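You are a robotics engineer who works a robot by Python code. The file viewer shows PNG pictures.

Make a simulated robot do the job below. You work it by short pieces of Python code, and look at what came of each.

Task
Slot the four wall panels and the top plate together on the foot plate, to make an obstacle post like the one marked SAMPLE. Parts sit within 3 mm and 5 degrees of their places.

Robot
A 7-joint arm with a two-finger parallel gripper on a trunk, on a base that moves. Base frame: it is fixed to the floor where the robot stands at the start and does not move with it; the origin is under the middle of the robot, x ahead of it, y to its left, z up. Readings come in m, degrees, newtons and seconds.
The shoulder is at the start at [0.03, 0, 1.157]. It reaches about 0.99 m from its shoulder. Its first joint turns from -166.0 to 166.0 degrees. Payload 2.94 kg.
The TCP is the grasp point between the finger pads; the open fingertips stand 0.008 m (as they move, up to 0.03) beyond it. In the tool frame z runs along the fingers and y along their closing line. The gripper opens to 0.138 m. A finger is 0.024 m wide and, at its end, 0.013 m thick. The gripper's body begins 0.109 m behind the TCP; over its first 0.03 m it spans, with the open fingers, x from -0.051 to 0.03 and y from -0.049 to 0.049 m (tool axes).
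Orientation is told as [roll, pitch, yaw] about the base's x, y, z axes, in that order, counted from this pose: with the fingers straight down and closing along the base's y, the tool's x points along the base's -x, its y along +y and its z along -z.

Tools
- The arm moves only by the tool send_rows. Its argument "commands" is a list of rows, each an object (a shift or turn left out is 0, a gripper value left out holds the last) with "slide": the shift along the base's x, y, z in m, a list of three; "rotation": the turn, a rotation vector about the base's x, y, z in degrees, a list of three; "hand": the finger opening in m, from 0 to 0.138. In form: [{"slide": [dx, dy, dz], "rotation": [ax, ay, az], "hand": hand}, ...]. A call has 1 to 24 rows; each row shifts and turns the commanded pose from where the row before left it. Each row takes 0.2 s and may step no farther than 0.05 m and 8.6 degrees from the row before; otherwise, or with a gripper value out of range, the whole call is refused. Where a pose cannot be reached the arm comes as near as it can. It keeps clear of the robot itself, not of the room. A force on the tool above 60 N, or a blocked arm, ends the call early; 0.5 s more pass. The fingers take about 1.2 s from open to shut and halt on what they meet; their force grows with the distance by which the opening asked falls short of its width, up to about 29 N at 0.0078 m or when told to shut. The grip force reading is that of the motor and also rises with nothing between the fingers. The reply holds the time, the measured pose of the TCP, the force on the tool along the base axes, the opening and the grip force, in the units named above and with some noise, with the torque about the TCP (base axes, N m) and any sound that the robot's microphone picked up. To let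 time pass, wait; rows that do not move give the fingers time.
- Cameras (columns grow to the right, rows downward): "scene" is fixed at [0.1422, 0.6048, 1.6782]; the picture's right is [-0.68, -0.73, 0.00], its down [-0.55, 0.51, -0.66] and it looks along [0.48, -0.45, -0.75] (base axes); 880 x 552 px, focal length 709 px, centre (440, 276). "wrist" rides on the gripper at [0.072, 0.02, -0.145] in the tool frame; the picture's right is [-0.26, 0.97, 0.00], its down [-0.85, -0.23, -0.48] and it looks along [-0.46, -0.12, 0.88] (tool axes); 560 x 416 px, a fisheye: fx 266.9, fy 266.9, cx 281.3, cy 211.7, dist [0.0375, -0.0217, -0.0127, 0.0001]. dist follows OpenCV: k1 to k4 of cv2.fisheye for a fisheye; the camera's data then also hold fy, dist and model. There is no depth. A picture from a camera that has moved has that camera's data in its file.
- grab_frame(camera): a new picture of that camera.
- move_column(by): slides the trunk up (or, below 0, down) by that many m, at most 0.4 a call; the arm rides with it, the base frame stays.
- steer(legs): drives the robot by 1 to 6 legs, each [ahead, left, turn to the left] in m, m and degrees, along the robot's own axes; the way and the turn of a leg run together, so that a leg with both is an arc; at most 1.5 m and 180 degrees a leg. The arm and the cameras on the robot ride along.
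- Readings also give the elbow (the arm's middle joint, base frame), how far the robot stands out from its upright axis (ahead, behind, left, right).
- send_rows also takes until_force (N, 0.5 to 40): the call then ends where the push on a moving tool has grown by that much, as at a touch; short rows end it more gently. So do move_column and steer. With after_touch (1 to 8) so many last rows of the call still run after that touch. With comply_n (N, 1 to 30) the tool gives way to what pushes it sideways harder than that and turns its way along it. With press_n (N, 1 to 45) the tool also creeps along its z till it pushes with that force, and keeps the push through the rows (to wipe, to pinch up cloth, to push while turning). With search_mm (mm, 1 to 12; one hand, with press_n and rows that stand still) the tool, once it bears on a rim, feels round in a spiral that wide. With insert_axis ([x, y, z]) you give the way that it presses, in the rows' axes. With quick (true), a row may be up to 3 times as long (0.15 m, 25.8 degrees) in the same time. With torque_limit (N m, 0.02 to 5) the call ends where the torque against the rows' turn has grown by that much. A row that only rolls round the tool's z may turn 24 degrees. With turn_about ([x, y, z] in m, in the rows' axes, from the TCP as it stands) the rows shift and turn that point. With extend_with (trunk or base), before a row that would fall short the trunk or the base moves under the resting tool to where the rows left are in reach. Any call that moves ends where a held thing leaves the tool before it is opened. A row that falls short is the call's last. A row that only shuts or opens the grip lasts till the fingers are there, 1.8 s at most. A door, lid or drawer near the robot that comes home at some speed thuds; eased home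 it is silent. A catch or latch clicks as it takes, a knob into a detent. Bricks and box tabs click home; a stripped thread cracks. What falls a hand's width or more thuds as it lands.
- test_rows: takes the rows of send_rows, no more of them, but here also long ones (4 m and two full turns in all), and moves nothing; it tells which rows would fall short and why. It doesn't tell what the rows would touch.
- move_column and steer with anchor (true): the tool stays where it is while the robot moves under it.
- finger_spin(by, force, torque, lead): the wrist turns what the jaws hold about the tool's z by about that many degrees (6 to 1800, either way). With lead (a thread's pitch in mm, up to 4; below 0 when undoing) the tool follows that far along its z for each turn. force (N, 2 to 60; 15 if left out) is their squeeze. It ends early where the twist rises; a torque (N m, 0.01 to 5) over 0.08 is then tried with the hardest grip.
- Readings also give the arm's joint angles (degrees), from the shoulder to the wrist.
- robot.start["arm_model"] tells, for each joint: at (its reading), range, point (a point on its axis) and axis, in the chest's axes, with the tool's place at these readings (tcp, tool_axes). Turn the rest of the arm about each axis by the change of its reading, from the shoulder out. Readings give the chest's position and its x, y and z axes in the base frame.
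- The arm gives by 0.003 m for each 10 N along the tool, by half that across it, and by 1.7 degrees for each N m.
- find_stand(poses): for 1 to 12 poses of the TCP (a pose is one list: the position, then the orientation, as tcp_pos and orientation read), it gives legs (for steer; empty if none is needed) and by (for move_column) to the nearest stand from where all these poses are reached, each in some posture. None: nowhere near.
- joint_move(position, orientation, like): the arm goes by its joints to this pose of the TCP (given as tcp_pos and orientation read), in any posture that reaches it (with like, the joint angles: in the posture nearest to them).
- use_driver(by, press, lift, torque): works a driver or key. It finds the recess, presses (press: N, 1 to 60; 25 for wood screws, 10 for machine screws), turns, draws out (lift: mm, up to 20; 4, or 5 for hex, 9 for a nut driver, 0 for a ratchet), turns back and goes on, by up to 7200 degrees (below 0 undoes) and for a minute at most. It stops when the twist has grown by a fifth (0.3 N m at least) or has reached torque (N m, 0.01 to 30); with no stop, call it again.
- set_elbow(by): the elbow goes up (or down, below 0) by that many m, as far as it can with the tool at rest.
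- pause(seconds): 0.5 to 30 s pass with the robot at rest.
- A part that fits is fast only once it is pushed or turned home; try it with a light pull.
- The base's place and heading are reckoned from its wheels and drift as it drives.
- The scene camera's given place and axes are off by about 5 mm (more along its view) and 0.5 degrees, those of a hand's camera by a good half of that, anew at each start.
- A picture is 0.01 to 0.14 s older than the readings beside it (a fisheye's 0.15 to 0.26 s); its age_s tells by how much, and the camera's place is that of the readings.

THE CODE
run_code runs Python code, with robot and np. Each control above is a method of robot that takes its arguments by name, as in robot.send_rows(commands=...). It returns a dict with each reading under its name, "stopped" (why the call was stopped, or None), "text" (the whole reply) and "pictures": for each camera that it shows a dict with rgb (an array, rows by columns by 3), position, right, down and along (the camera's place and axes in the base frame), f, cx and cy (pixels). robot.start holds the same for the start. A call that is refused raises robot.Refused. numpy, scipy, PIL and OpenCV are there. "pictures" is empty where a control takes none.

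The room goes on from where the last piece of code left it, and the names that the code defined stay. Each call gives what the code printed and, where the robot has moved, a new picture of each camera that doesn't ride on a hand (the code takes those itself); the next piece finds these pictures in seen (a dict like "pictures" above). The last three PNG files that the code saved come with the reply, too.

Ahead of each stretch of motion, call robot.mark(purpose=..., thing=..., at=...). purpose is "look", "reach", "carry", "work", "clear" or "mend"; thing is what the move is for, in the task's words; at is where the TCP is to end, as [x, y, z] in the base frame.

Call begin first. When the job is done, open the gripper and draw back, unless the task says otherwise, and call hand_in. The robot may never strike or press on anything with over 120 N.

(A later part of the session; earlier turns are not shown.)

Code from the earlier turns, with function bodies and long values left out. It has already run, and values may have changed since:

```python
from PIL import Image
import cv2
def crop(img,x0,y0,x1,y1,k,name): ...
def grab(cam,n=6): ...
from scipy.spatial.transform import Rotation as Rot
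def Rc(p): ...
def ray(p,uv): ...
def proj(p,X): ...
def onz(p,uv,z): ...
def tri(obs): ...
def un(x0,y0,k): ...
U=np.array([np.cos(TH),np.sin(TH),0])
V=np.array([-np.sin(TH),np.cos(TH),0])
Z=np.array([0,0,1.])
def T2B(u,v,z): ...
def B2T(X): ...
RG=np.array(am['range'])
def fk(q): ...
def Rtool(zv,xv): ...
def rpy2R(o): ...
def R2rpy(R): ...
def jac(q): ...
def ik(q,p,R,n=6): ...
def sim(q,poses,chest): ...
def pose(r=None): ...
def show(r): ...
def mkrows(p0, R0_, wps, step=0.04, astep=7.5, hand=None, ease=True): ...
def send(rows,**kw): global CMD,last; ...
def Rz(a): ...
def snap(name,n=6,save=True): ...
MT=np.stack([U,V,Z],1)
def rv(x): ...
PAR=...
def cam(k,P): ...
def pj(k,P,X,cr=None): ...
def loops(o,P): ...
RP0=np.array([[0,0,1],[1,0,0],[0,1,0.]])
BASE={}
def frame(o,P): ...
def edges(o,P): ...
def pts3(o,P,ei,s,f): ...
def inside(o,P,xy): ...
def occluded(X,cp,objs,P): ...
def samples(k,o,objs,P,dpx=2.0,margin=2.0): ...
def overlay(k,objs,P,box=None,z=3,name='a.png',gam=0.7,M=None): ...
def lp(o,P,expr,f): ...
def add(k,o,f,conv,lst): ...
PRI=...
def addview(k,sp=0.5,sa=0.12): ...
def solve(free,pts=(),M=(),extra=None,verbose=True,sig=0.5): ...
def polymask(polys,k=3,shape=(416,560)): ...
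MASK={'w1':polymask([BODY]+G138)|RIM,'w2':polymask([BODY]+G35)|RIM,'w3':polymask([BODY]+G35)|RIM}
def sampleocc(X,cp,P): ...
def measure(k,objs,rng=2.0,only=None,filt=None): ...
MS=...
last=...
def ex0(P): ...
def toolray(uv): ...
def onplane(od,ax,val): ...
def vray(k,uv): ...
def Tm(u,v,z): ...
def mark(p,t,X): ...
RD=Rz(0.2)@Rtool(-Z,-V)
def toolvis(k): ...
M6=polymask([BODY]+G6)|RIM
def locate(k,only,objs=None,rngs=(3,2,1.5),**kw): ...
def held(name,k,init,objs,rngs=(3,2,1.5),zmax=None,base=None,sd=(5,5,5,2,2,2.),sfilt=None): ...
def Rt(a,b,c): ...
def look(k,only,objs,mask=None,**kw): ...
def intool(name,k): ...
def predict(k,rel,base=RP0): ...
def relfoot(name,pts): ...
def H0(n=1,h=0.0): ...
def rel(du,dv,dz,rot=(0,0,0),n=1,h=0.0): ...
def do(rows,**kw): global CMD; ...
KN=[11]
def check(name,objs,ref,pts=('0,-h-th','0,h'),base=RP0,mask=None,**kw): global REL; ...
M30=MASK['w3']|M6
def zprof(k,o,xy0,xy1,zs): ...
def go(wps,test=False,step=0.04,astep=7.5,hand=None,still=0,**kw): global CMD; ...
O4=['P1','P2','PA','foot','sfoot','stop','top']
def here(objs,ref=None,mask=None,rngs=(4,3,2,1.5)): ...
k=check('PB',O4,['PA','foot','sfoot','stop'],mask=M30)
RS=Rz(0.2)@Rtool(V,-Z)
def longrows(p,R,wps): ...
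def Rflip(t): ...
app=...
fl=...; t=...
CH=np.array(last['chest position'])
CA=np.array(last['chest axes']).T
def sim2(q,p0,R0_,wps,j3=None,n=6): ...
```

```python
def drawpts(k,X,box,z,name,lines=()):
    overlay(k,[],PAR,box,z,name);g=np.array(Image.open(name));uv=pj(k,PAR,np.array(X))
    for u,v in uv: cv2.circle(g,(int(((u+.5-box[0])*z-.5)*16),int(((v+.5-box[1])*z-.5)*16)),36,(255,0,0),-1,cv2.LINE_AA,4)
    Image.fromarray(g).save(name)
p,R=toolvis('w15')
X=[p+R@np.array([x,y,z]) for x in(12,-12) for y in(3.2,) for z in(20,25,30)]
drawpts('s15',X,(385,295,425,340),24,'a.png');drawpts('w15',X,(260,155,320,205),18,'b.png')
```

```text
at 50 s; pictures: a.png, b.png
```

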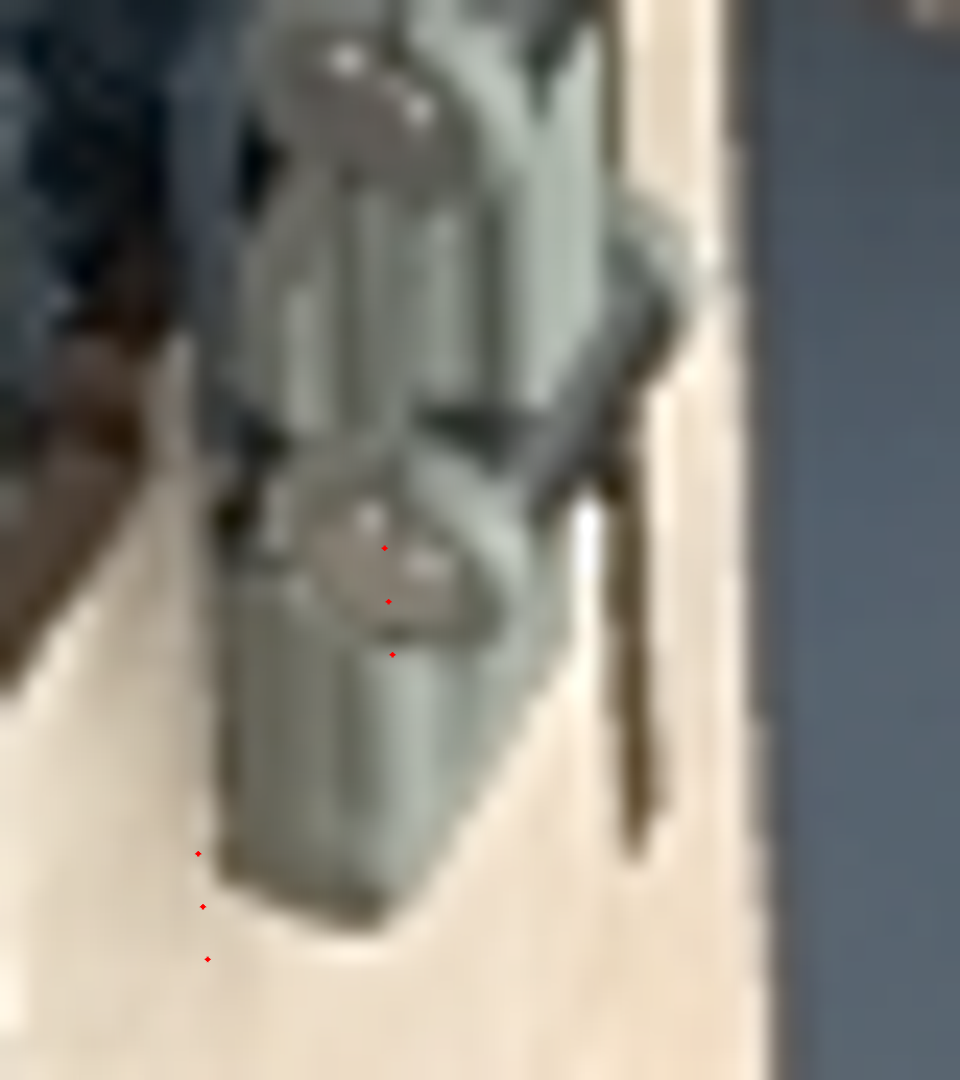

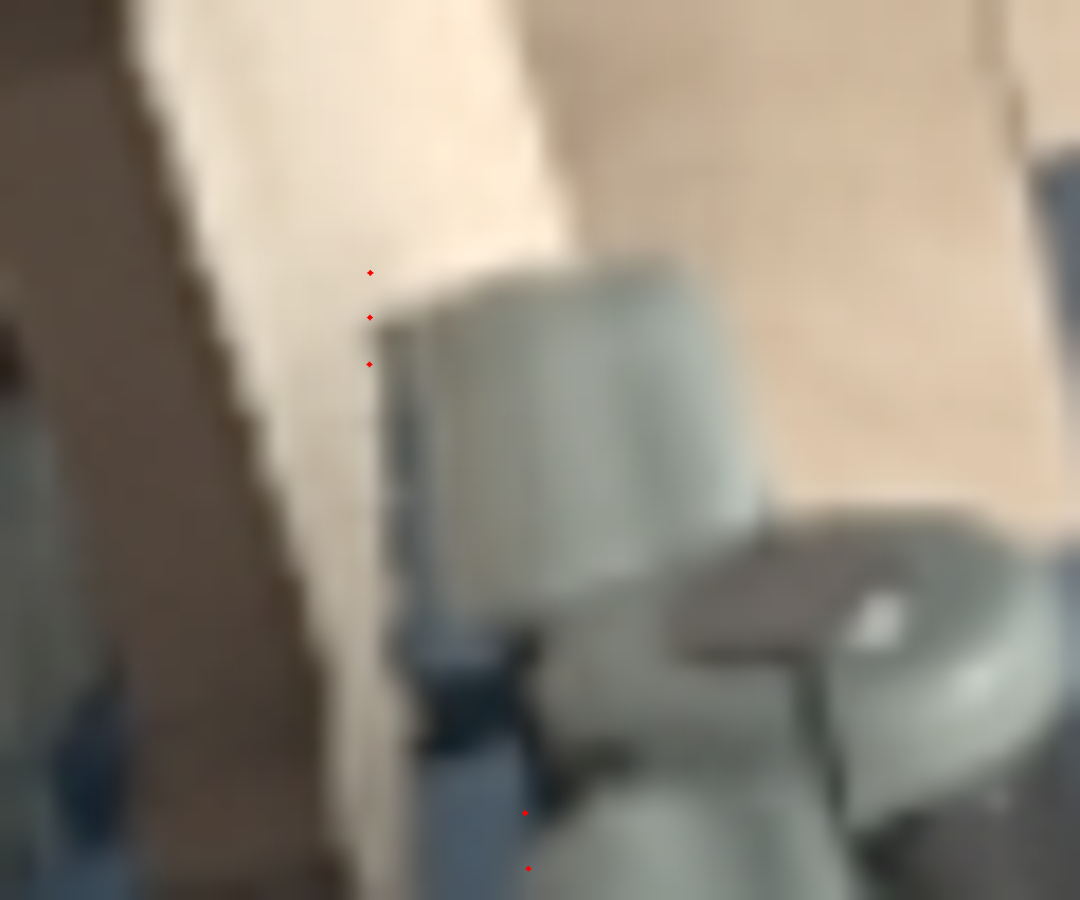

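```python
from scipy.interpolate import PchipInterpolator as Pch
def Rflip(t): return Rz(89.9*t)@Rt(-180*t,0,0)@RS
def boxd(X,lo,hi): return np.linalg.norm(np.maximum(np.maximum(np.array(lo)-X,X-np.array(hi)),0),axis=1).min()
OB={'P1':((-68,-309,735),(-62,-197,952)),'P2':((7,-309,735),(13,-197,952)),'post':((-52,-59,735),(61,53,952)),'sample':((133,-15,735),(265,117,952)),'rack':((-78,-315,735),(173,-190,768)),'table':((-230,-870,400),(600,600,736))}
gx=np.array([(x,y,z) for x in(-12,12) for y in(-30,30) for z in(26,-10,-50)]+[(x,y,z) for x in(-51,30) for y in(-49,49) for z in(-109,-175)]+[(x,y,z) for x in(60,97) for y in(5,38) for z in(-138,-180)]+[(x,y,z) for x in(-45,45) for y in(-55,55) for z in(-230,-315)],float)
px=np.array([(x,0,z) for x in np.linspace(-104,116,12) for z in np.linspace(15,126,6)])
def clear(path,obs,pan=False):
    out={}
    for i,(p,R) in enumerate(path):
        X=(np.r_[gx,px] if pan else gx)@(MT.T@R).T+B2T(p)*1000
        for o in obs:
            d=boxd(X,*OB[o])
            if o not in out or d<out[o][0]: out[o]=(round(float(d)),i)
    return out
def rowpath(p,R,rows):
    out=[]
    for x in rows: p=p+np.array(x.get('slide',[0,0,0]));R=rv(x.get('rotation',[0,0,0]))@R;out.append((p,R))
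    return out
def flippath(u0,vv,n=24):
    f=Pch([0,.2,.5,.75,1],[(u0,-323,895),(u0*.6-60,-335,935),(-160,-280,990),(-150,-170,1065),(-68,vv,1072)])
    return [(Tm(*f(t)),Rflip(t)) for t in np.linspace(0,1,n+1)[1:]]
rows=mkrows(*pose(),app[:5]);print(len(rows),clear(rowpath(*pose(),rows)[3:],OB))
for u0,vv in((-65,37),(10,-43),(-65,-43),(10,37)):
    fl=flippath(u0,vv,12)
    print(u0,vv,robot.test_rows(commands=longrows(*pose(),app[:5]+[(Tm(u0,-362,855),RS),(Tm(u0,-323,895),RS)]+fl+[(Tm(-68,vv,835),Rflip(1))]))['text'],clear(flippath(u0,vv,48),[o for o in OB if o!='P1' and (u0<0 or o!='P2')],True))
sim2(last['joint angles'],*pose(),app+flippath(-65,37,12)+[(Tm(-68,37,835),Rflip(1))],j3=0.1,n=3)
```

```text
16 {'P1': (28, 4), 'P2': (30, 3), 'post': (35, 0), 'sample': (99, 0), 'rack': (78, 12), 'table': (22, 12)}
-65 37 every row is in reach {'P2': (39, 30), 'post': (0, 43), 'sample': (77, 47), 'rack': (4, 1), 'table': (29, 6)}
10 -43 every row is in reach {'post': (8, 46), 'sample': (82, 47), 'rack': (0, 3), 'table': (29, 6)}
-65 -43 every row is in reach {'P2': (38, 29), 'post': (8, 46), 'sample': (82, 47), 'rack': (4, 1), 'table': (29, 6)}
10 37 every row is in reach {'post': (0, 43), 'sample': (77, 47), 'rack': (0, 3), 'table': (29, 6)}
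[ 45.  -3. 990.] [-25.  53.  16.  58. -13.  70. -51.] elbow [-224. -212. 1348.] wrist [  45.   -3. 1262.] 
[  20.  -70. 1010.] [-11.  38.  18.  85.   4.  53. -69.] elbow [-258. -296. 1422.] wrist [  20. -140. 1273.] 
[ -55. -310. 1005.] [  38.   39.   21.  106.   42.   66. -138.] elbow [-295. -499. 1416.] wrist [ -55. -533. 1161.] 
[ -65. -365.  930.] [  48.   66.   21.   92.   41.   81. -149.] elbow [-263. -597. 1275.] wrist [ -65. -631.  987.] 
[ -65. -362.  855.] [  47.   85.   21.   76.   40.   90. -152.] elbow [-247. -610. 1154.] wrist [ -64. -634.  855.] 
[ -65. -324.  850.] [  45.   85.   21.   80.   42.   86. -154.] elbow [-236. -598. 1157.] wrist [ -64. -596.  850.] 
[ -65. -324.  900.] [  45.   77.   22.   87.   45.   86. -154.] elbow [-241. -599. 1204.] wrist [ -64. -596.  900.] 
[ -79. -332.  912.] [  43.   66.   21.   91.   37.   80. -149.] elbow [-242. -577. 1272.] wrist [ -43. -592.  983.] 
[ -93. -335.  929.] [  39.   55.   21.   97.   29.   74. -146.] elbow [-251. -540. 1339.] wrist [ -31. -562. 1065.] 
[-110. -333.  944.] [  34.   43.   20.  104.   22.   67. -143.] elbow [-270. -494. 1398.] wrist [ -36. -510. 1137.] 
[-132. -321.  958.] [  28.   31.   20.  114.   15.   57. -139.] elbow [-305. -440. 1449.] wrist [ -63. -438. 1194.] 
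[-152. -302.  973.] [  18.   19.   20.  123.    7.   48. -132.] elbow [-353. -387. 1486.] wrist [-108. -357. 1236.] 
[-160. -280.  990.] [   7.   10.   20.  130.   -6.   41. -118.] elbow [-403. -350. 1506.] wrist [-159. -279. 1262.] 
[-159. -252. 1017.] [ -7.   4.  21. 134. -24.  39. -97.] elbow [-445. -332. 1514.] wrist [-214. -209. 1280.] 
[-155. -215. 1048.] [-21.   1.  22. 136. -45.  43. -74.] elbow [-466. -324. 1517.] wrist [-273. -146. 1283.] 
[-150. -170. 1065.] [-34.   5.  23. 137. -66.  52. -51.] elbow [-452. -302. 1513.] wrist [-327.  -95. 1257.] 
[-135. -114. 1069.] [-44.  17.  24. 136. -85.  66. -33.] elbow [-411. -247. 1493.] wrist [-362.  -52. 1205.] 
[-105.  -44. 1071.] [ -49.   31.   23.  129. -101.   82.  -24.] elbow [-366. -181. 1448.] wrist [-366.   -8. 1141.] 
[ -68.   37. 1072.] [ -50.   46.   21.  117. -119.   95.  -23.] elbow [-324. -127. 1382.] wrist [-340.   38. 1072.] 
[-68.  37. 835.] [ -50.   84.   20.   95. -130.  104.  -13.] elbow [-274.  -66. 1164.] wrist [-340.   38.  835.]
at 50 s; pictures: scene
```

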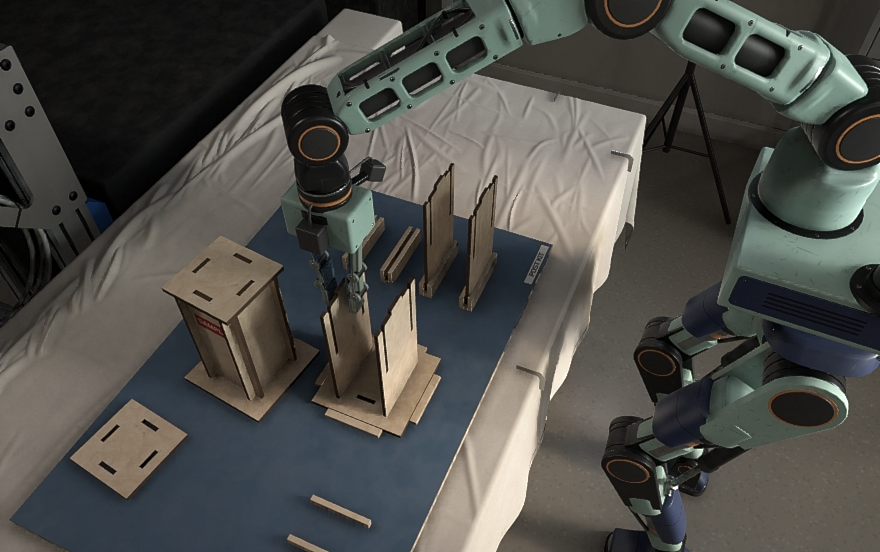

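```python
mark('reach','wall panel',Tm(-65,-324,850))
app=[(Tm(45,-3,990),RD),(Tm(20,-70,1015),Rt(15,0,0)@RD),(Tm(-55,-315,1010),Rt(53,0,0)@RD),(Tm(-65,-368,930),Rt(78,0,0)@RD),(Tm(-65,-362,868),Rt(88,0,0)@RD),(Tm(-65,-348,853),RS)]
rows=mkrows(*pose(),app,0.032,6.5);print(len(rows),clear(rowpath(*pose(),rows)[3:],OB))
go(app,step=0.032,astep=6.5,still=3,hand=0.028)
O5=['P1','P2','PA','PB','foot','sfoot','stop','top']
k=here(O5,mask=M30,rngs=(6,4,3,2,1.5))
overlay('w'+k,O5,PAR,None,3,'a.png',M=MS['w'+k])
```

```text
20 {'P1': (30, 16), 'P2': (34, 5), 'post': (33, 0), 'sample': (86, 0), 'rack': (73, 16), 'table': (20, 16)}
t 54.7 T [-0.0658 -0.3495  0.8531] rpy [-63.0, -89.6, 176.5] F(uvz) [0.2 0.1 0. ] M [ 0.02 -0.01 -0.01] w 0.028 g 0.1 stop None
   q [58.1, 91.6, 38.4, 78.1, 23.3, 80.7, -141.8] chest [0.3126, -0.2708, 1.1572]
   > mean force: [0.04, 0.37, -0.18]
   > joints allow a turn about the tool's z of: [340.0, -60.0]
   meas-cmd (uvz mm) [-0.8 -1.5  0.1] deg [-0.18 -0.36 -0.2 ]
w25 d [-0.04  1.64  0.26  0.08  0.02  0.04] tcp vis [ -66.61 -347.08  852.86] vis-read [-0.77  2.45 -0.24] [ 0.08 -0.03  0.03] med 0.25
at 55 s; pictures: scene, a.png
```

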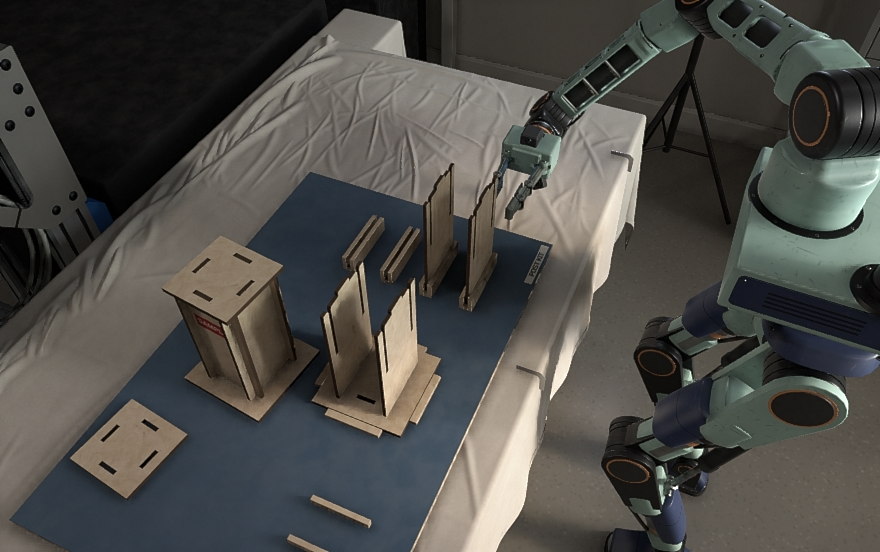

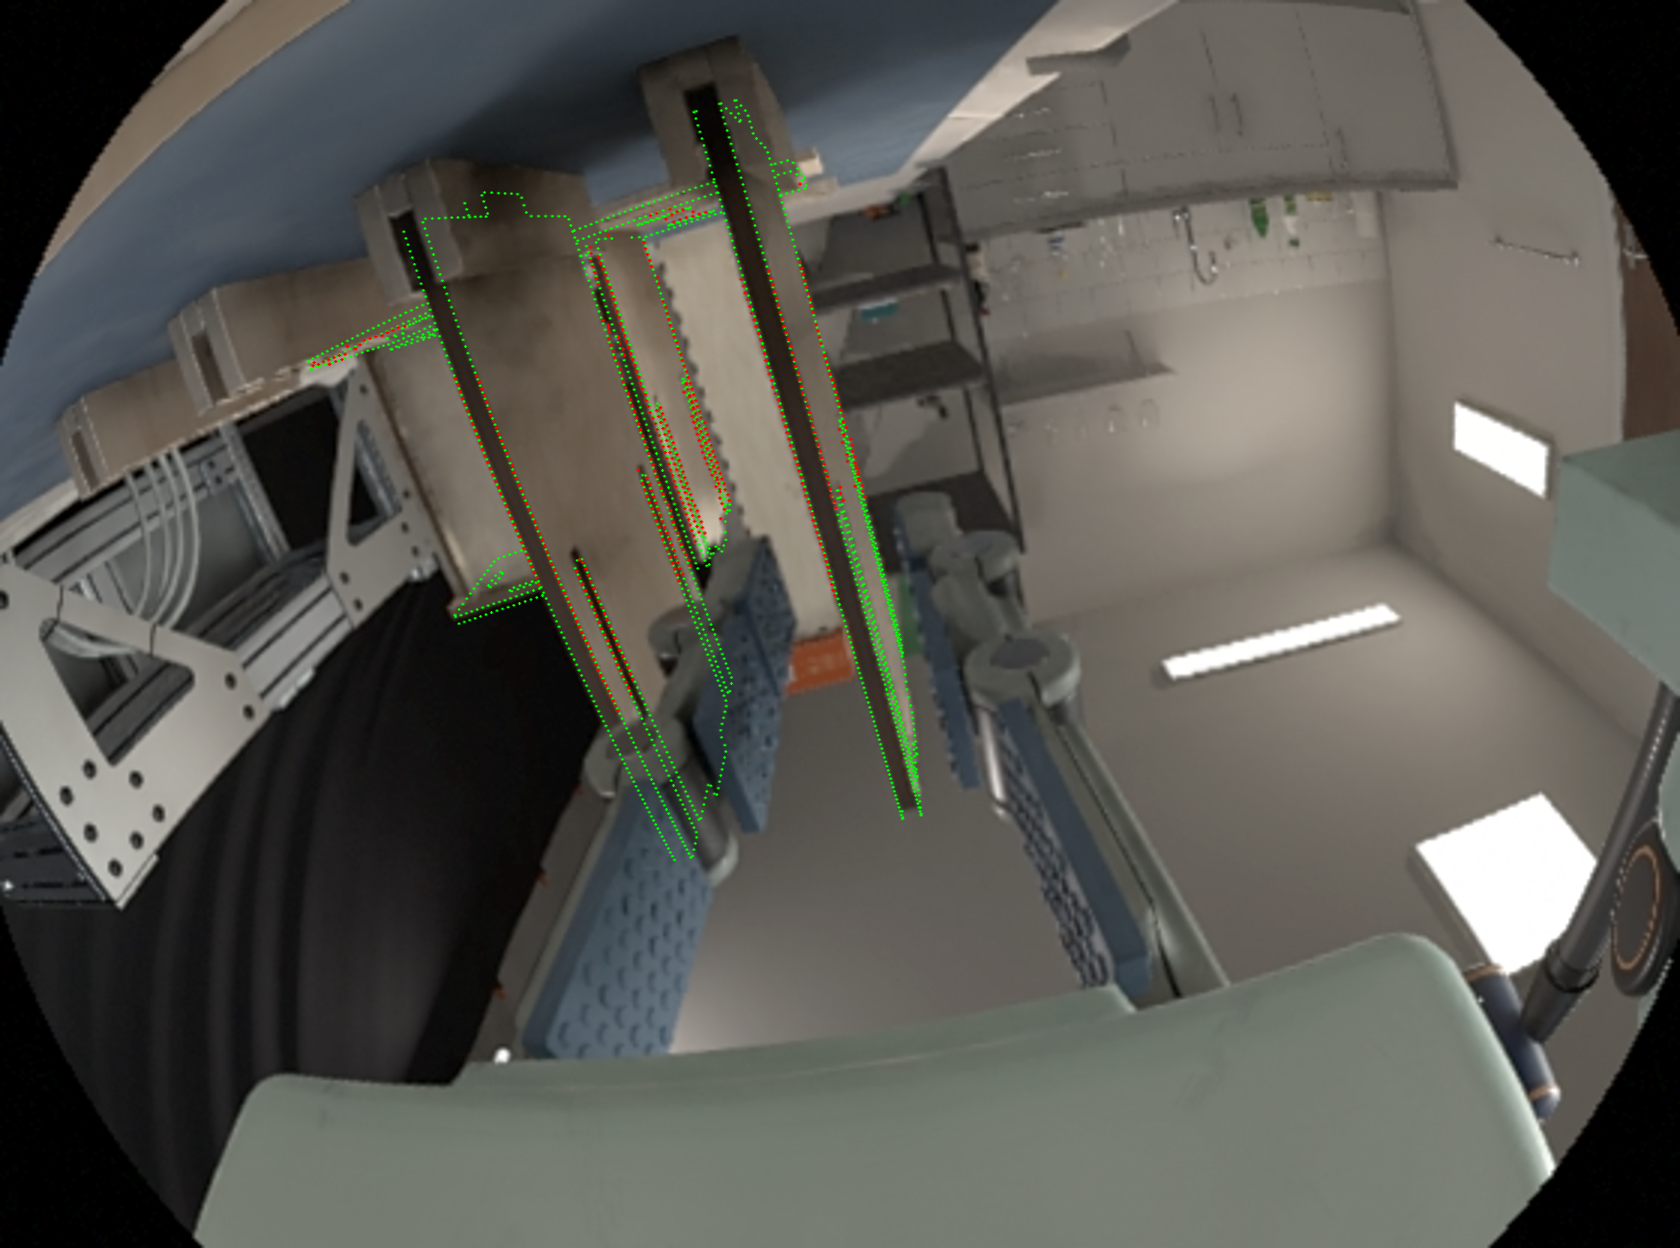

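```python
PRI['dw25'][1][:3]=3
locate('w25',['P1','P2','PA','PB'],O5,rngs=(4,4,3,2,1.5))
solve(['dw25'],M=MS['w25'])
overlay('w25',O5[:4],PAR,(170,120,330,290),8,'a.png',M=MS['w25'])
p,R=toolvis('w25')
X=[p+R@np.array([x,y,z]) for x in(12,-12) for y in(14,27) for z in(26,)]
drawpts('s25',X,(485,180,535,230),20,'b.png')
```

```text
w25 d [ 0.02  1.72  4.2   0.1  -0.02  0.05] tcp vis [ -66.6  -347.03  856.86] vis-read [-0.76  2.51  3.76] [ 0.09 -0.07  0.03] med 0.24
dw25 [ 0.02  1.72  4.19  0.1  -0.02  0.05] +- [0.15 0.25 0.52 0.07 0.06 0.03]
cost 53.193187042140856 578
at 55 s; pictures: a.png, b.png
```

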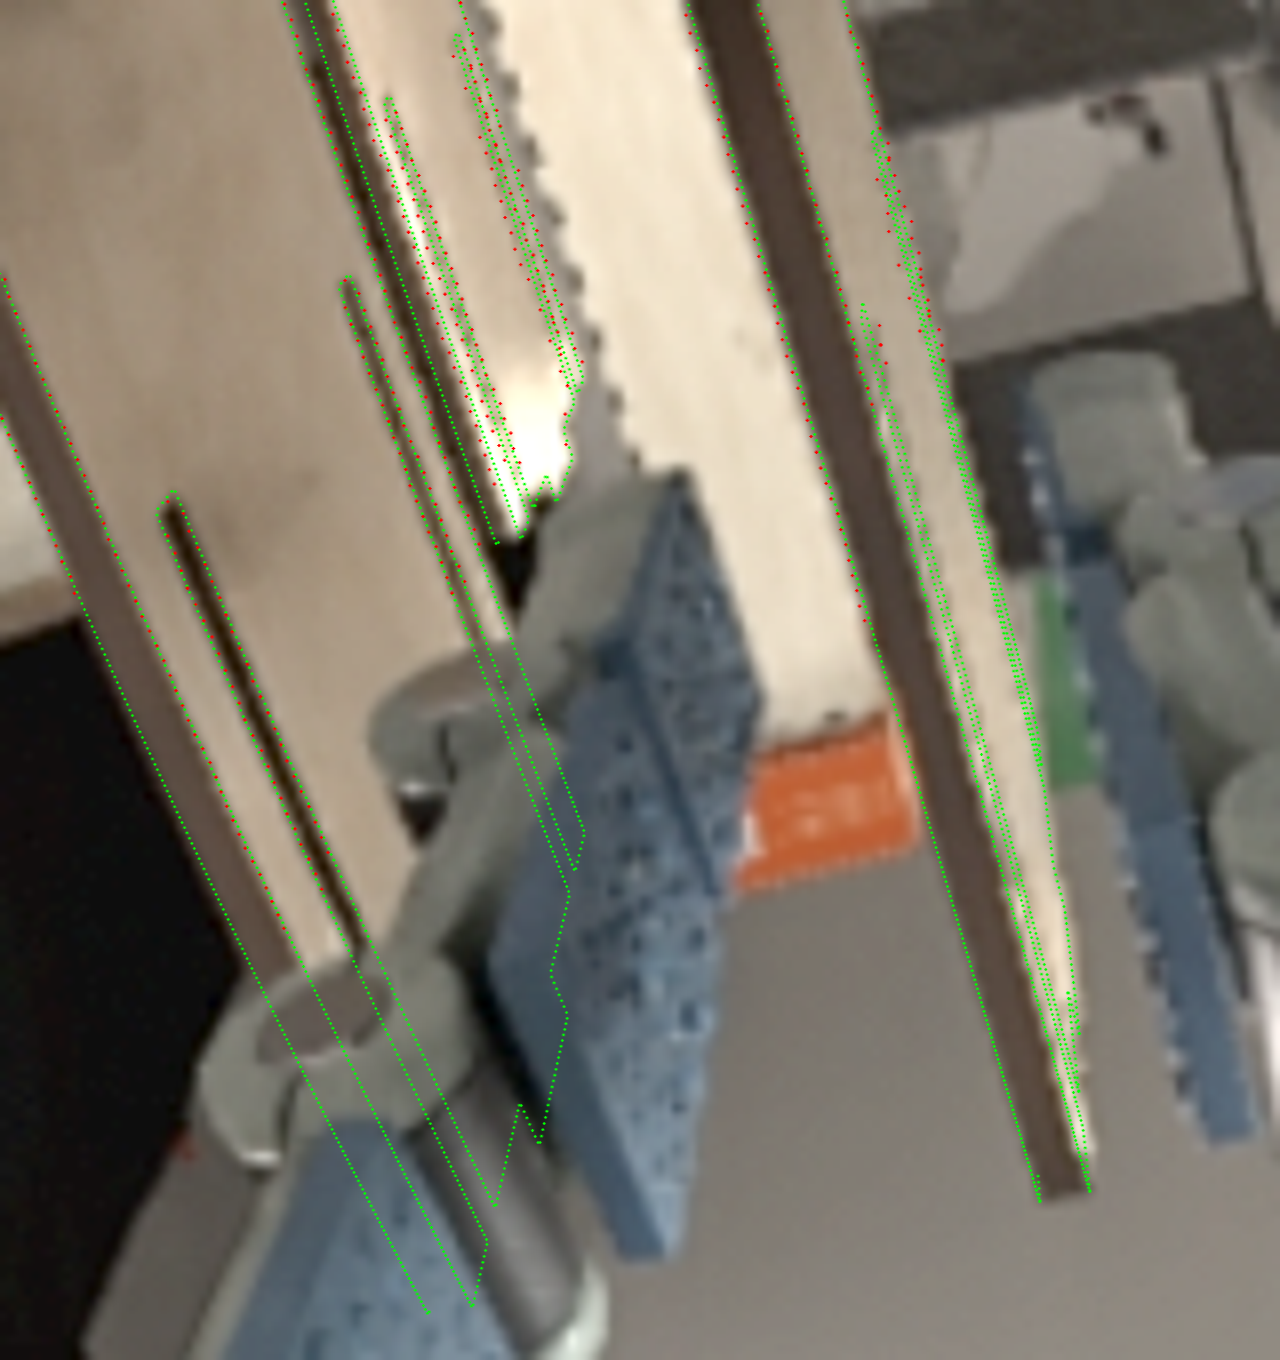

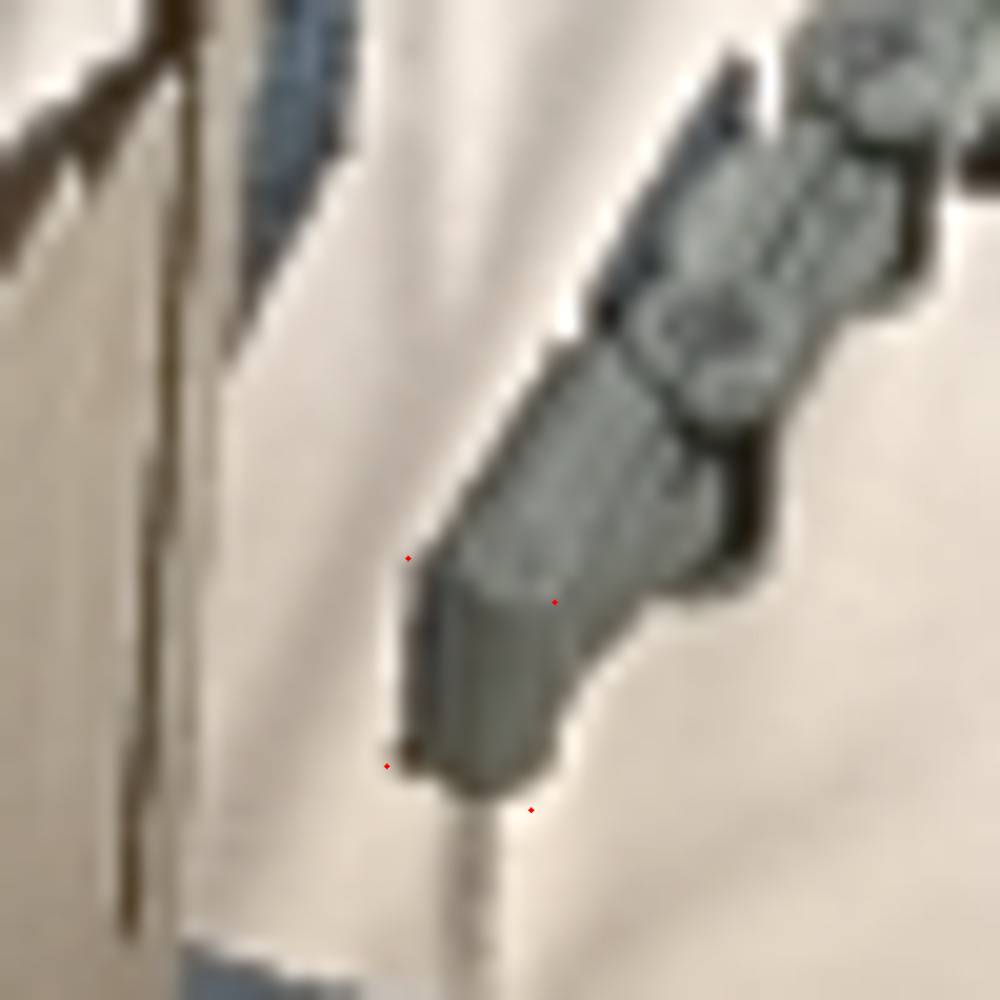

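```python
do(rel(1.7,23.3,-1,(0.1,0.4,0.17),n=3,h=0.028)+H0(3,0.028))
def here(objs,ref=None,mask=None,rngs=(4,3,2,1.5),d0=None):
    KN[0]+=1;k=str(KN[0]);snap(k,save=False);addview('w'+k,1.5,.08);MASK['w'+k]=M6 if mask is None else mask
    d=2.8*(MT.T@pose()[1])[:,2]+np.array([0,0,3.0]);PAR['dw'+k][:3]=d;PRI['dw'+k][0][:3]=d
    locate('w'+k,ref or objs,objs,rngs=rngs);return k
k=here(O5,O5[:4],mask=M30);print(intool('P1',k))
```

```text
t 56.0 T [-0.0641 -0.3253  0.8512] rpy [111.0, -89.7, 2.5] F(uvz) [0.8 0.3 0.5] M [-0.    0.02  0.02] w 0.028 g 0.0 stop None
   q [56.9, 92.1, 39.1, 80.0, 24.0, 77.9, -141.7] chest [0.3126, -0.2708, 1.1572]
   > mean force: [-0.16, 0.13, -0.3]
   > joints allow a turn about the tool's z of: [340.0, -60.0]
   meas-cmd (uvz mm) [ 0.   0.9 -0.9] deg [ 0.19  0.24 -0.17]
w26 d [-0.16  2.55  3.36  0.09 -0.04  0.12] tcp vis [ -64.19 -323.14  854.59] vis-read [-0.05  2.17  3.39] [ 0.15 -0.08  0.07] med 0.19
(array([11.0386,  0.6991, 69.9745]), array([[ 0.0044, -1.    , -0.0024],
       [ 0.0026,  0.0024, -1.    ],
       [ 1.    ,  0.0044,  0.0026]]))
at 56 s; pictures: scene
```

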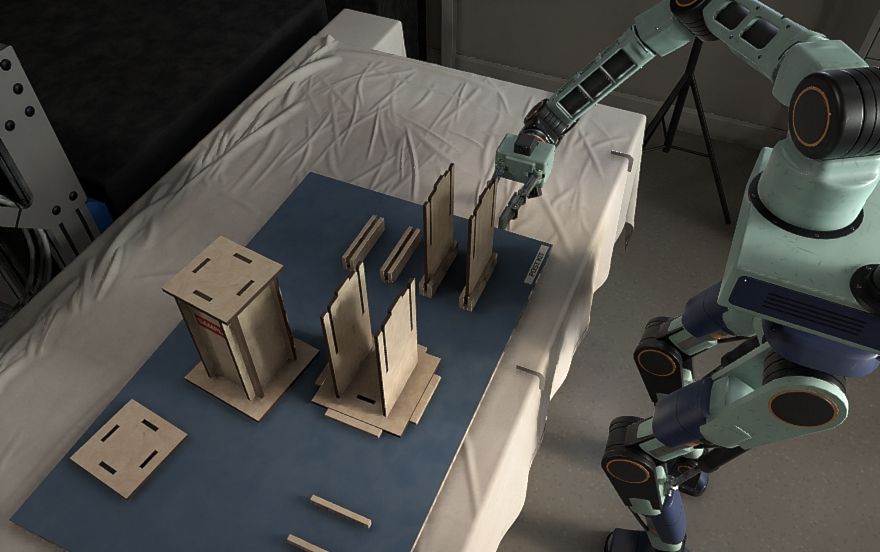

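```python
REL=intool('P1',k)
do([{'hand':0.0}]+H0(1))
mark('carry','wall panel',Tm(-68,-43,830))
do(rel(0,0,10,n=2)+H0(2),until_force=6)
O6=['P2','PA','PB','foot','sfoot','stop','top']
def check(name,objs,ref,pts=('0,-h-th','0,h'),base=RP0,mask=None,rngs=(4,3,2,1.5),**kw):
    global REL
    KN[0]+=1;k=str(KN[0]);snap(k,save=False);addview('w'+k,1.5,.08);MASK['w'+k]=M6 if mask is None else mask
    d=2.8*(MT.T@pose()[1])[:,2]+np.array([0,0,3.0]);PAR['dw'+k][:3]=d;PRI['dw'+k][0][:3]=d
    BASE[name]=base;PAR[name]=predict(k,REL,base)
    locate('w'+k,ref,objs+[name],rngs=rngs)
    m=held(name,k,predict(k,REL,base),objs,base=base,**kw);MS['h'+k]=m
    REL=intool(name,k);relfoot(name,pts);return k
k=check('PC',O6,O6[:3],sfilt=lambda o,X,*a:(X[:,2]>780)&((X[:,1]>-285)|(np.abs(X[:,2]-860)>35)))
overlay('w'+k,['PC','P2'],PAR,(170,10,350,290),5,'a.png',M=MS['h'+k])
overlay('s'+k,['PC','P2'],PAR,(440,150,550,320),8,'b.png',M=MS['h'+k])
```

```text
t 57.0 T [-0.0641 -0.3252  0.8512] rpy [111.3, -89.7, 2.1] F(uvz) [-0.4  0.5 -0.6] M [ 0.02 -0.04 -0.02] w 0.0061 g 28.7 stop None
   q [56.9, 92.1, 39.1, 80.1, 24.0, 77.9, -141.7] chest [0.3126, -0.2708, 1.1572]
   > mean force: [-0.14, -0.03, -0.09]
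   > joints allow a turn about the tool's z of: [340.0, -60.0]
   meas-cmd (uvz mm) [0.  0.1 0. ] deg [ 0.  -0.  -0.1]
t 58.0 T [-0.0632 -0.3241  0.8604] rpy [88.6, -89.8, 24.8] F(uvz) [-0.5 -0.7 -0.7] M [-0.02  0.01  0.04] w 0.0061 g 28.4 stop None
   q [57.3, 90.8, 39.5, 81.5, 24.3, 77.4, -141.3] chest [0.3127, -0.2708, 1.1572]
   > mean force: [-0.5, -0.22, -1.04]
   > joints allow a turn about the tool's z of: [340.0, -60.0]
   meas-cmd (uvz mm) [ 0.9  1.1 -0.8] deg [-0.11 -0.08  0.  ]
w27 d [ 0.15  3.39  4.    0.04 -0.06  0.07] tcp vis [ -63.29 -322.19  864.07] vis-read [-0.12  1.9   3.67] [ 0.12 -0.03  0.21] med 0.2
PC [ -64.14 -254.1   852.4     0.06    0.34    0.51] +- [0.06 0.38 0.37 0.29 0.05 0.07]
cost 26.5226365926069 409
in tool [11.8   0.68 68.07] [[0.0009, -1.0, 0.003], [0.0068, -0.003, -1.0], [1.0, 0.0009, 0.0068]]
PC 0,-h-th [ -69.93 -250.64    1.73]
PC 0,h [ -68.68 -250.84  209.76]
   rot [0.05 0.34 0.34]
at 58 s; pictures: scene, a.png, b.png
```

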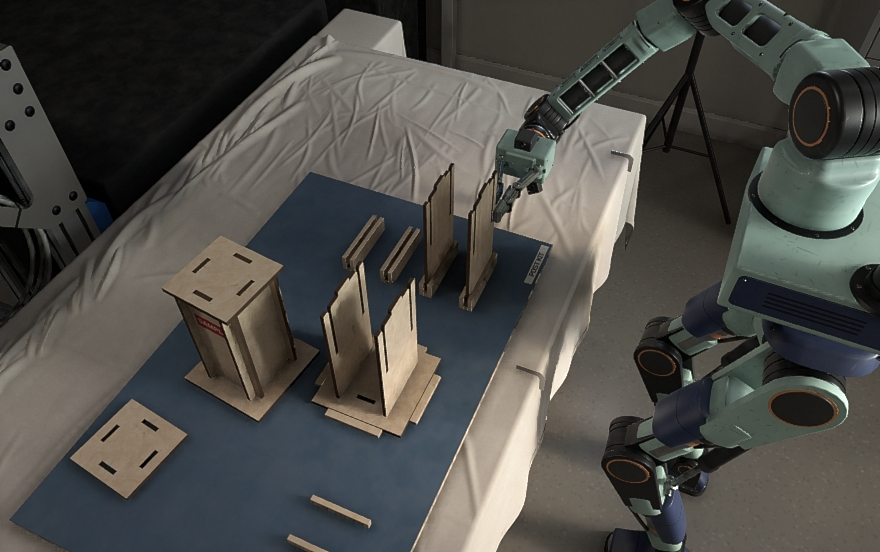

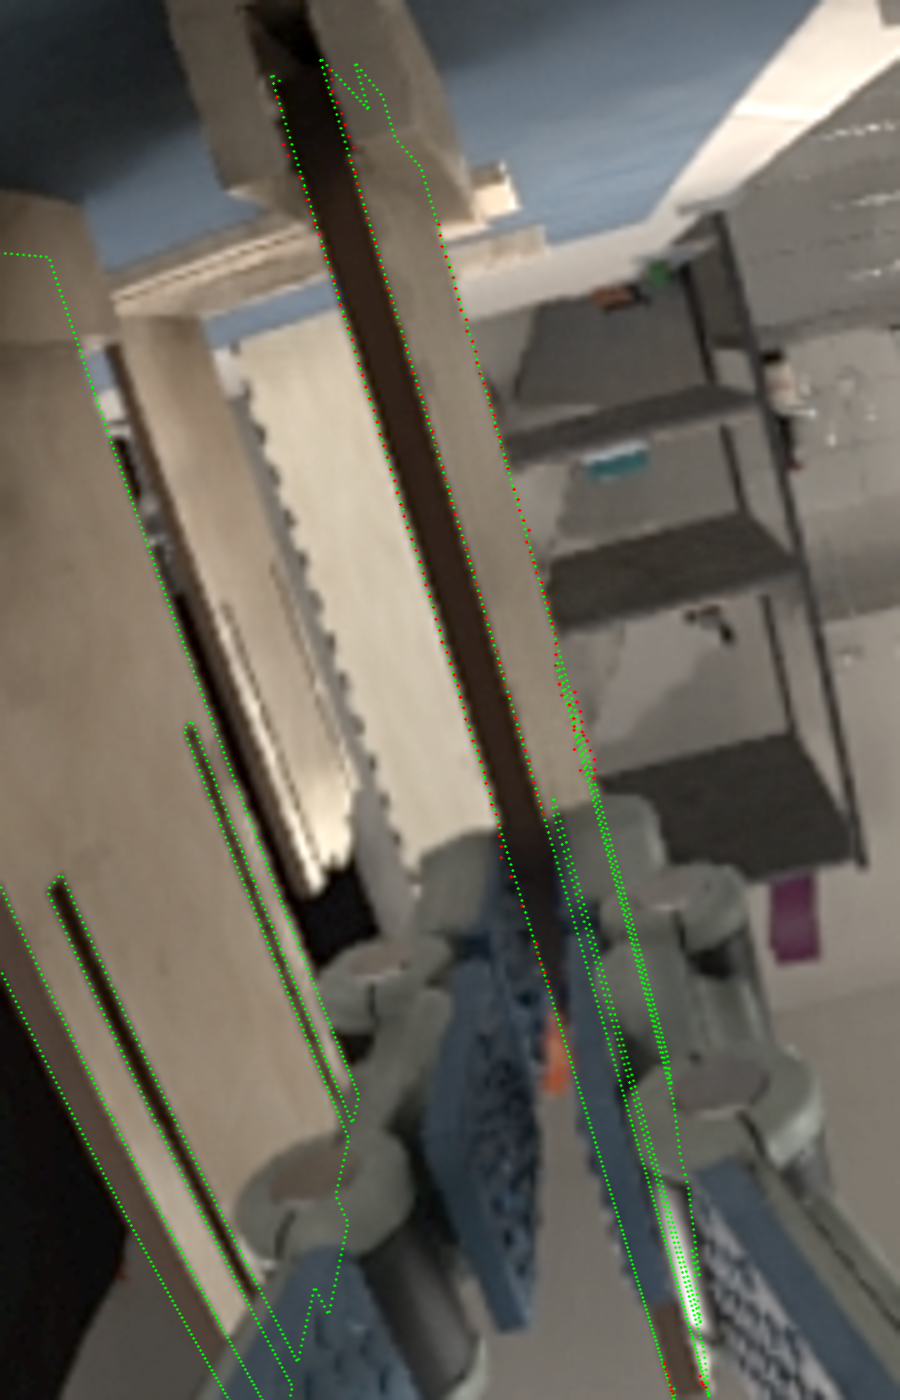

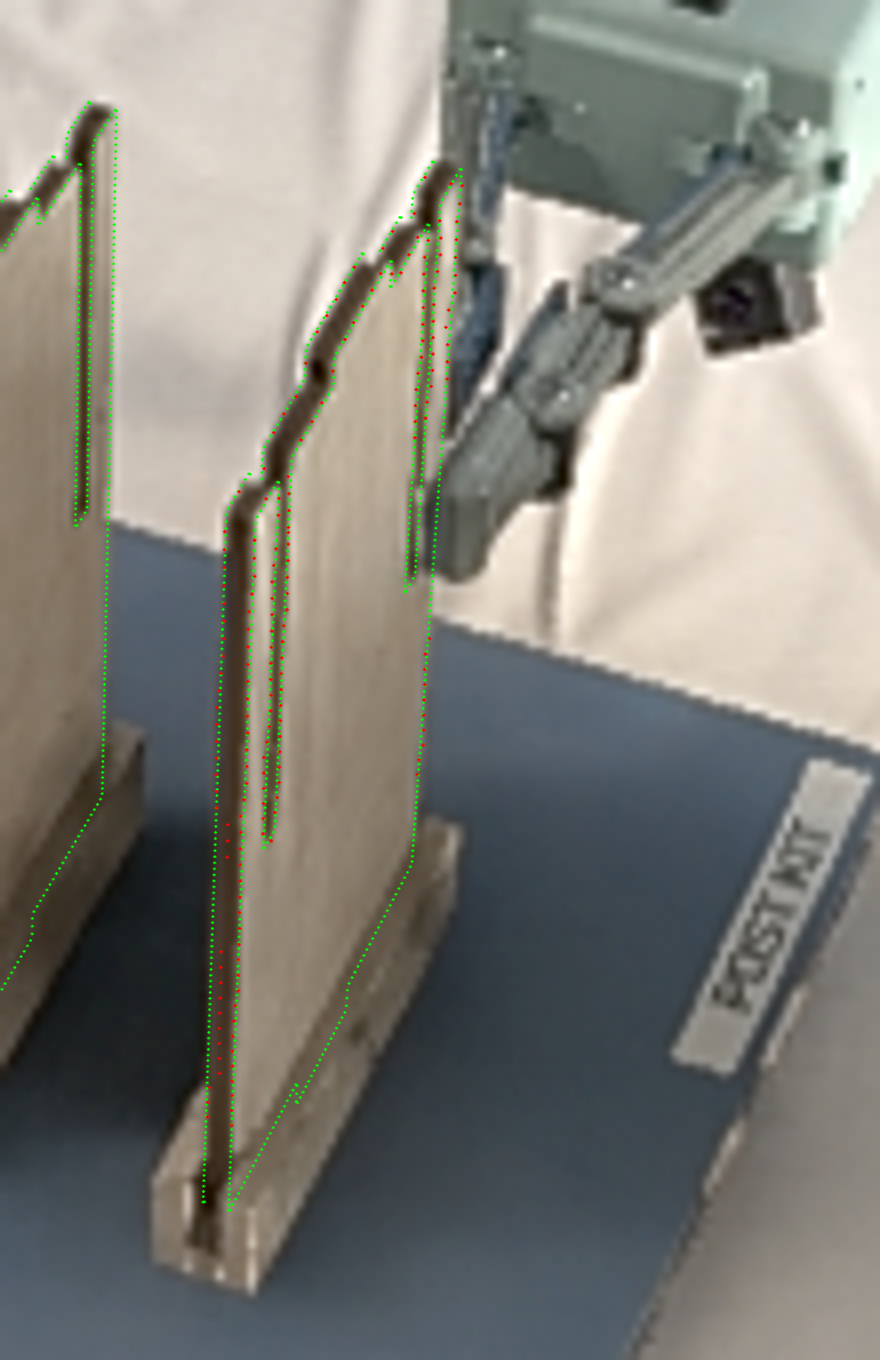

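```python
do(rel(-0.7,0,38,n=5),until_force=6)
px=np.array([(x,0,z) for x in np.linspace(-97,121,12) for z in np.linspace(15,128,6)])
def flippath(p0,vv,ts):
    u0,v0,z0=B2T(p0)*1000
    f=Pch([0,.2,.5,.75,.9,1],[(u0,v0,z0),(u0*.6-65,-335,955),(-165,-282,1000),(-155,-185,1085),(-115,vv-45,1100),(-70,vv,1075)])
    return [(Tm(*f(t)),Rflip(t)) for t in ts]
wts=np.ones(30);wts[0]=wts[-1]=.5;ts=np.cumsum(wts)/wts.sum()
fl=flippath(pose()[0],-43,ts)+[(Tm(-69,-43,1060),Rflip(1)),(Tm(-68.5,-43,1050),Rflip(1))]
rows=longrows(*pose(),fl)
print(max(np.linalg.norm(x['slide']) for x in rows),max(np.linalg.norm(x['rotation']) for x in rows))
print(clear(fl[:30],['P2','post','sample','rack','table'],True))
print(robot.test_rows(commands=longrows(*pose(),fl[1::2]+[(Tm(-68.5,-43,828),Rflip(1))]))['text'])
```

```text
t 59.9 T [-0.0631 -0.3257  0.8997] rpy [77.2, -89.7, 36.2] F(uvz) [ 0.1  0.5 -1.6] M [-0.08  0.   -0.04] w 0.0061 g 29.0 stop None
   q [59.3, 85.9, 41.2, 86.7, 25.5, 76.4, -139.7] chest [0.3126, -0.2708, 1.1572]
   > joints allow a turn about the tool's z of: [340.0, -70.0]
   meas-cmd (uvz mm) [ 0.8 -1.6  1.3] deg [-0.06  0.09  0.  ]
0.026890015730810117 6.937302377769637
{'P2': (44, 0), 'post': (26, 28), 'sample': (84, 29), 'rack': (9, 1), 'table': (40, 2)}
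every row is in reach
at 60 s; pictures: scene
```

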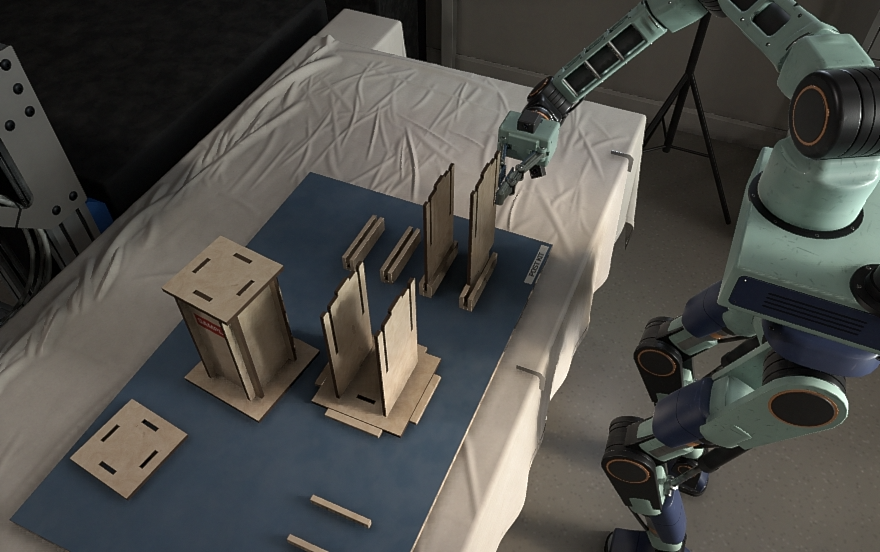

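```python
def flippath(p0,vv,ts):
    u0,v0,z0=B2T(p0)*1000
    f=Pch([0,.2,.5,.75,.9,1],[(u0,v0,z0),(u0*.6-65,-335,975),(-165,-282,1015),(-155,-185,1088),(-115,vv-45,1104),(-70,vv,1078)])
    return [(Tm(*f(t)),Rflip(t)) for t in ts]
fl=flippath(pose()[0],-43,ts)+[(Tm(-69,-43,1063),Rflip(1)),(Tm(-68.5,-43,1052),Rflip(1))]
print(clear(fl[:30],['P2','post','sample','rack','table'],True))
rows=[dict(x,hand=0.0) for x in longrows(*pose(),fl)]
r=do(rows[:15])
if r['stopped'] is None and r['gripper_width']>0.004:
    rows=[dict(x,hand=0.0) for x in longrows(*pose(),fl[15:])]
    r=do(rows+H0(3))
KN[0]+=1;k=str(KN[0]);snap(k,save=False);addview('w'+k,1.5,.08);MASK['w'+k]=M6
d=2.8*(MT.T@pose()[1])[:,2]+np.array([0,0,3.0]);PAR['dw'+k][:3]=d;PRI['dw'+k][0][:3]=d
RPF=np.array([[1,0,0],[0,0,1],[0,-1,0.]]);BASE['PC']=RPF;PAR['PC']=predict(k,REL,RPF);print(PAR['PC'])
overlay('w'+k,O6+['PC'],PAR,(120,0,480,360),4,'a.png')
overlay('s'+k,O6+['PC'],PAR,(290,130,470,400),5,'b.png')
```

```text
{'P2': (44, 0), 'post': (29, 28), 'sample': (85, 29), 'rack': (12, 0), 'table': (44, 0)}
t 63.4 T [-0.1667 -0.2831  1.0145] rpy [0.4, -0.3, 158.9] F(uvz) [ 0.2  0.  -0.2] M [ 0.06  0.02 -0.01] w 0.0061 g 28.8 stop None
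   q [33.5, 8.7, 48.1, 129.3, -9.0, 45.7, -115.2] chest [0.3125, -0.2709, 1.1563]
   > joints allow a turn about the tool's z of: [290.0, -110.0]
   meas-cmd (uvz mm) [-1.7 -1.1 -0.5] deg [0.07 0.35 0.45]
t 69.2 T [-0.07   -0.0404  1.0522] rpy [-91.2, 89.7, 111.9] F(uvz) [ 0.6  0.2 -0.8] M [-0.01  0.06  0.01] w 0.0061 g 27.8 stop None
   q [-40.6, 46.8, 24.6, 129.7, -124.7, 101.4, -14.7] chest [0.3126, -0.2707, 1.1567]
   > mean force: [0.27, 0.02, -1.46]
   > joints allow a turn about the tool's z of: [200.0, -170.0]
   meas-cmd (uvz mm) [-1.5  2.6  0.2] deg [ 0.3  -0.01 -0.1 ]
[   1.9623  -42.5951 1068.1255    0.3241   -0.1117   -0.7274]
at 69 s; pictures: scene, a.png, b.png
```

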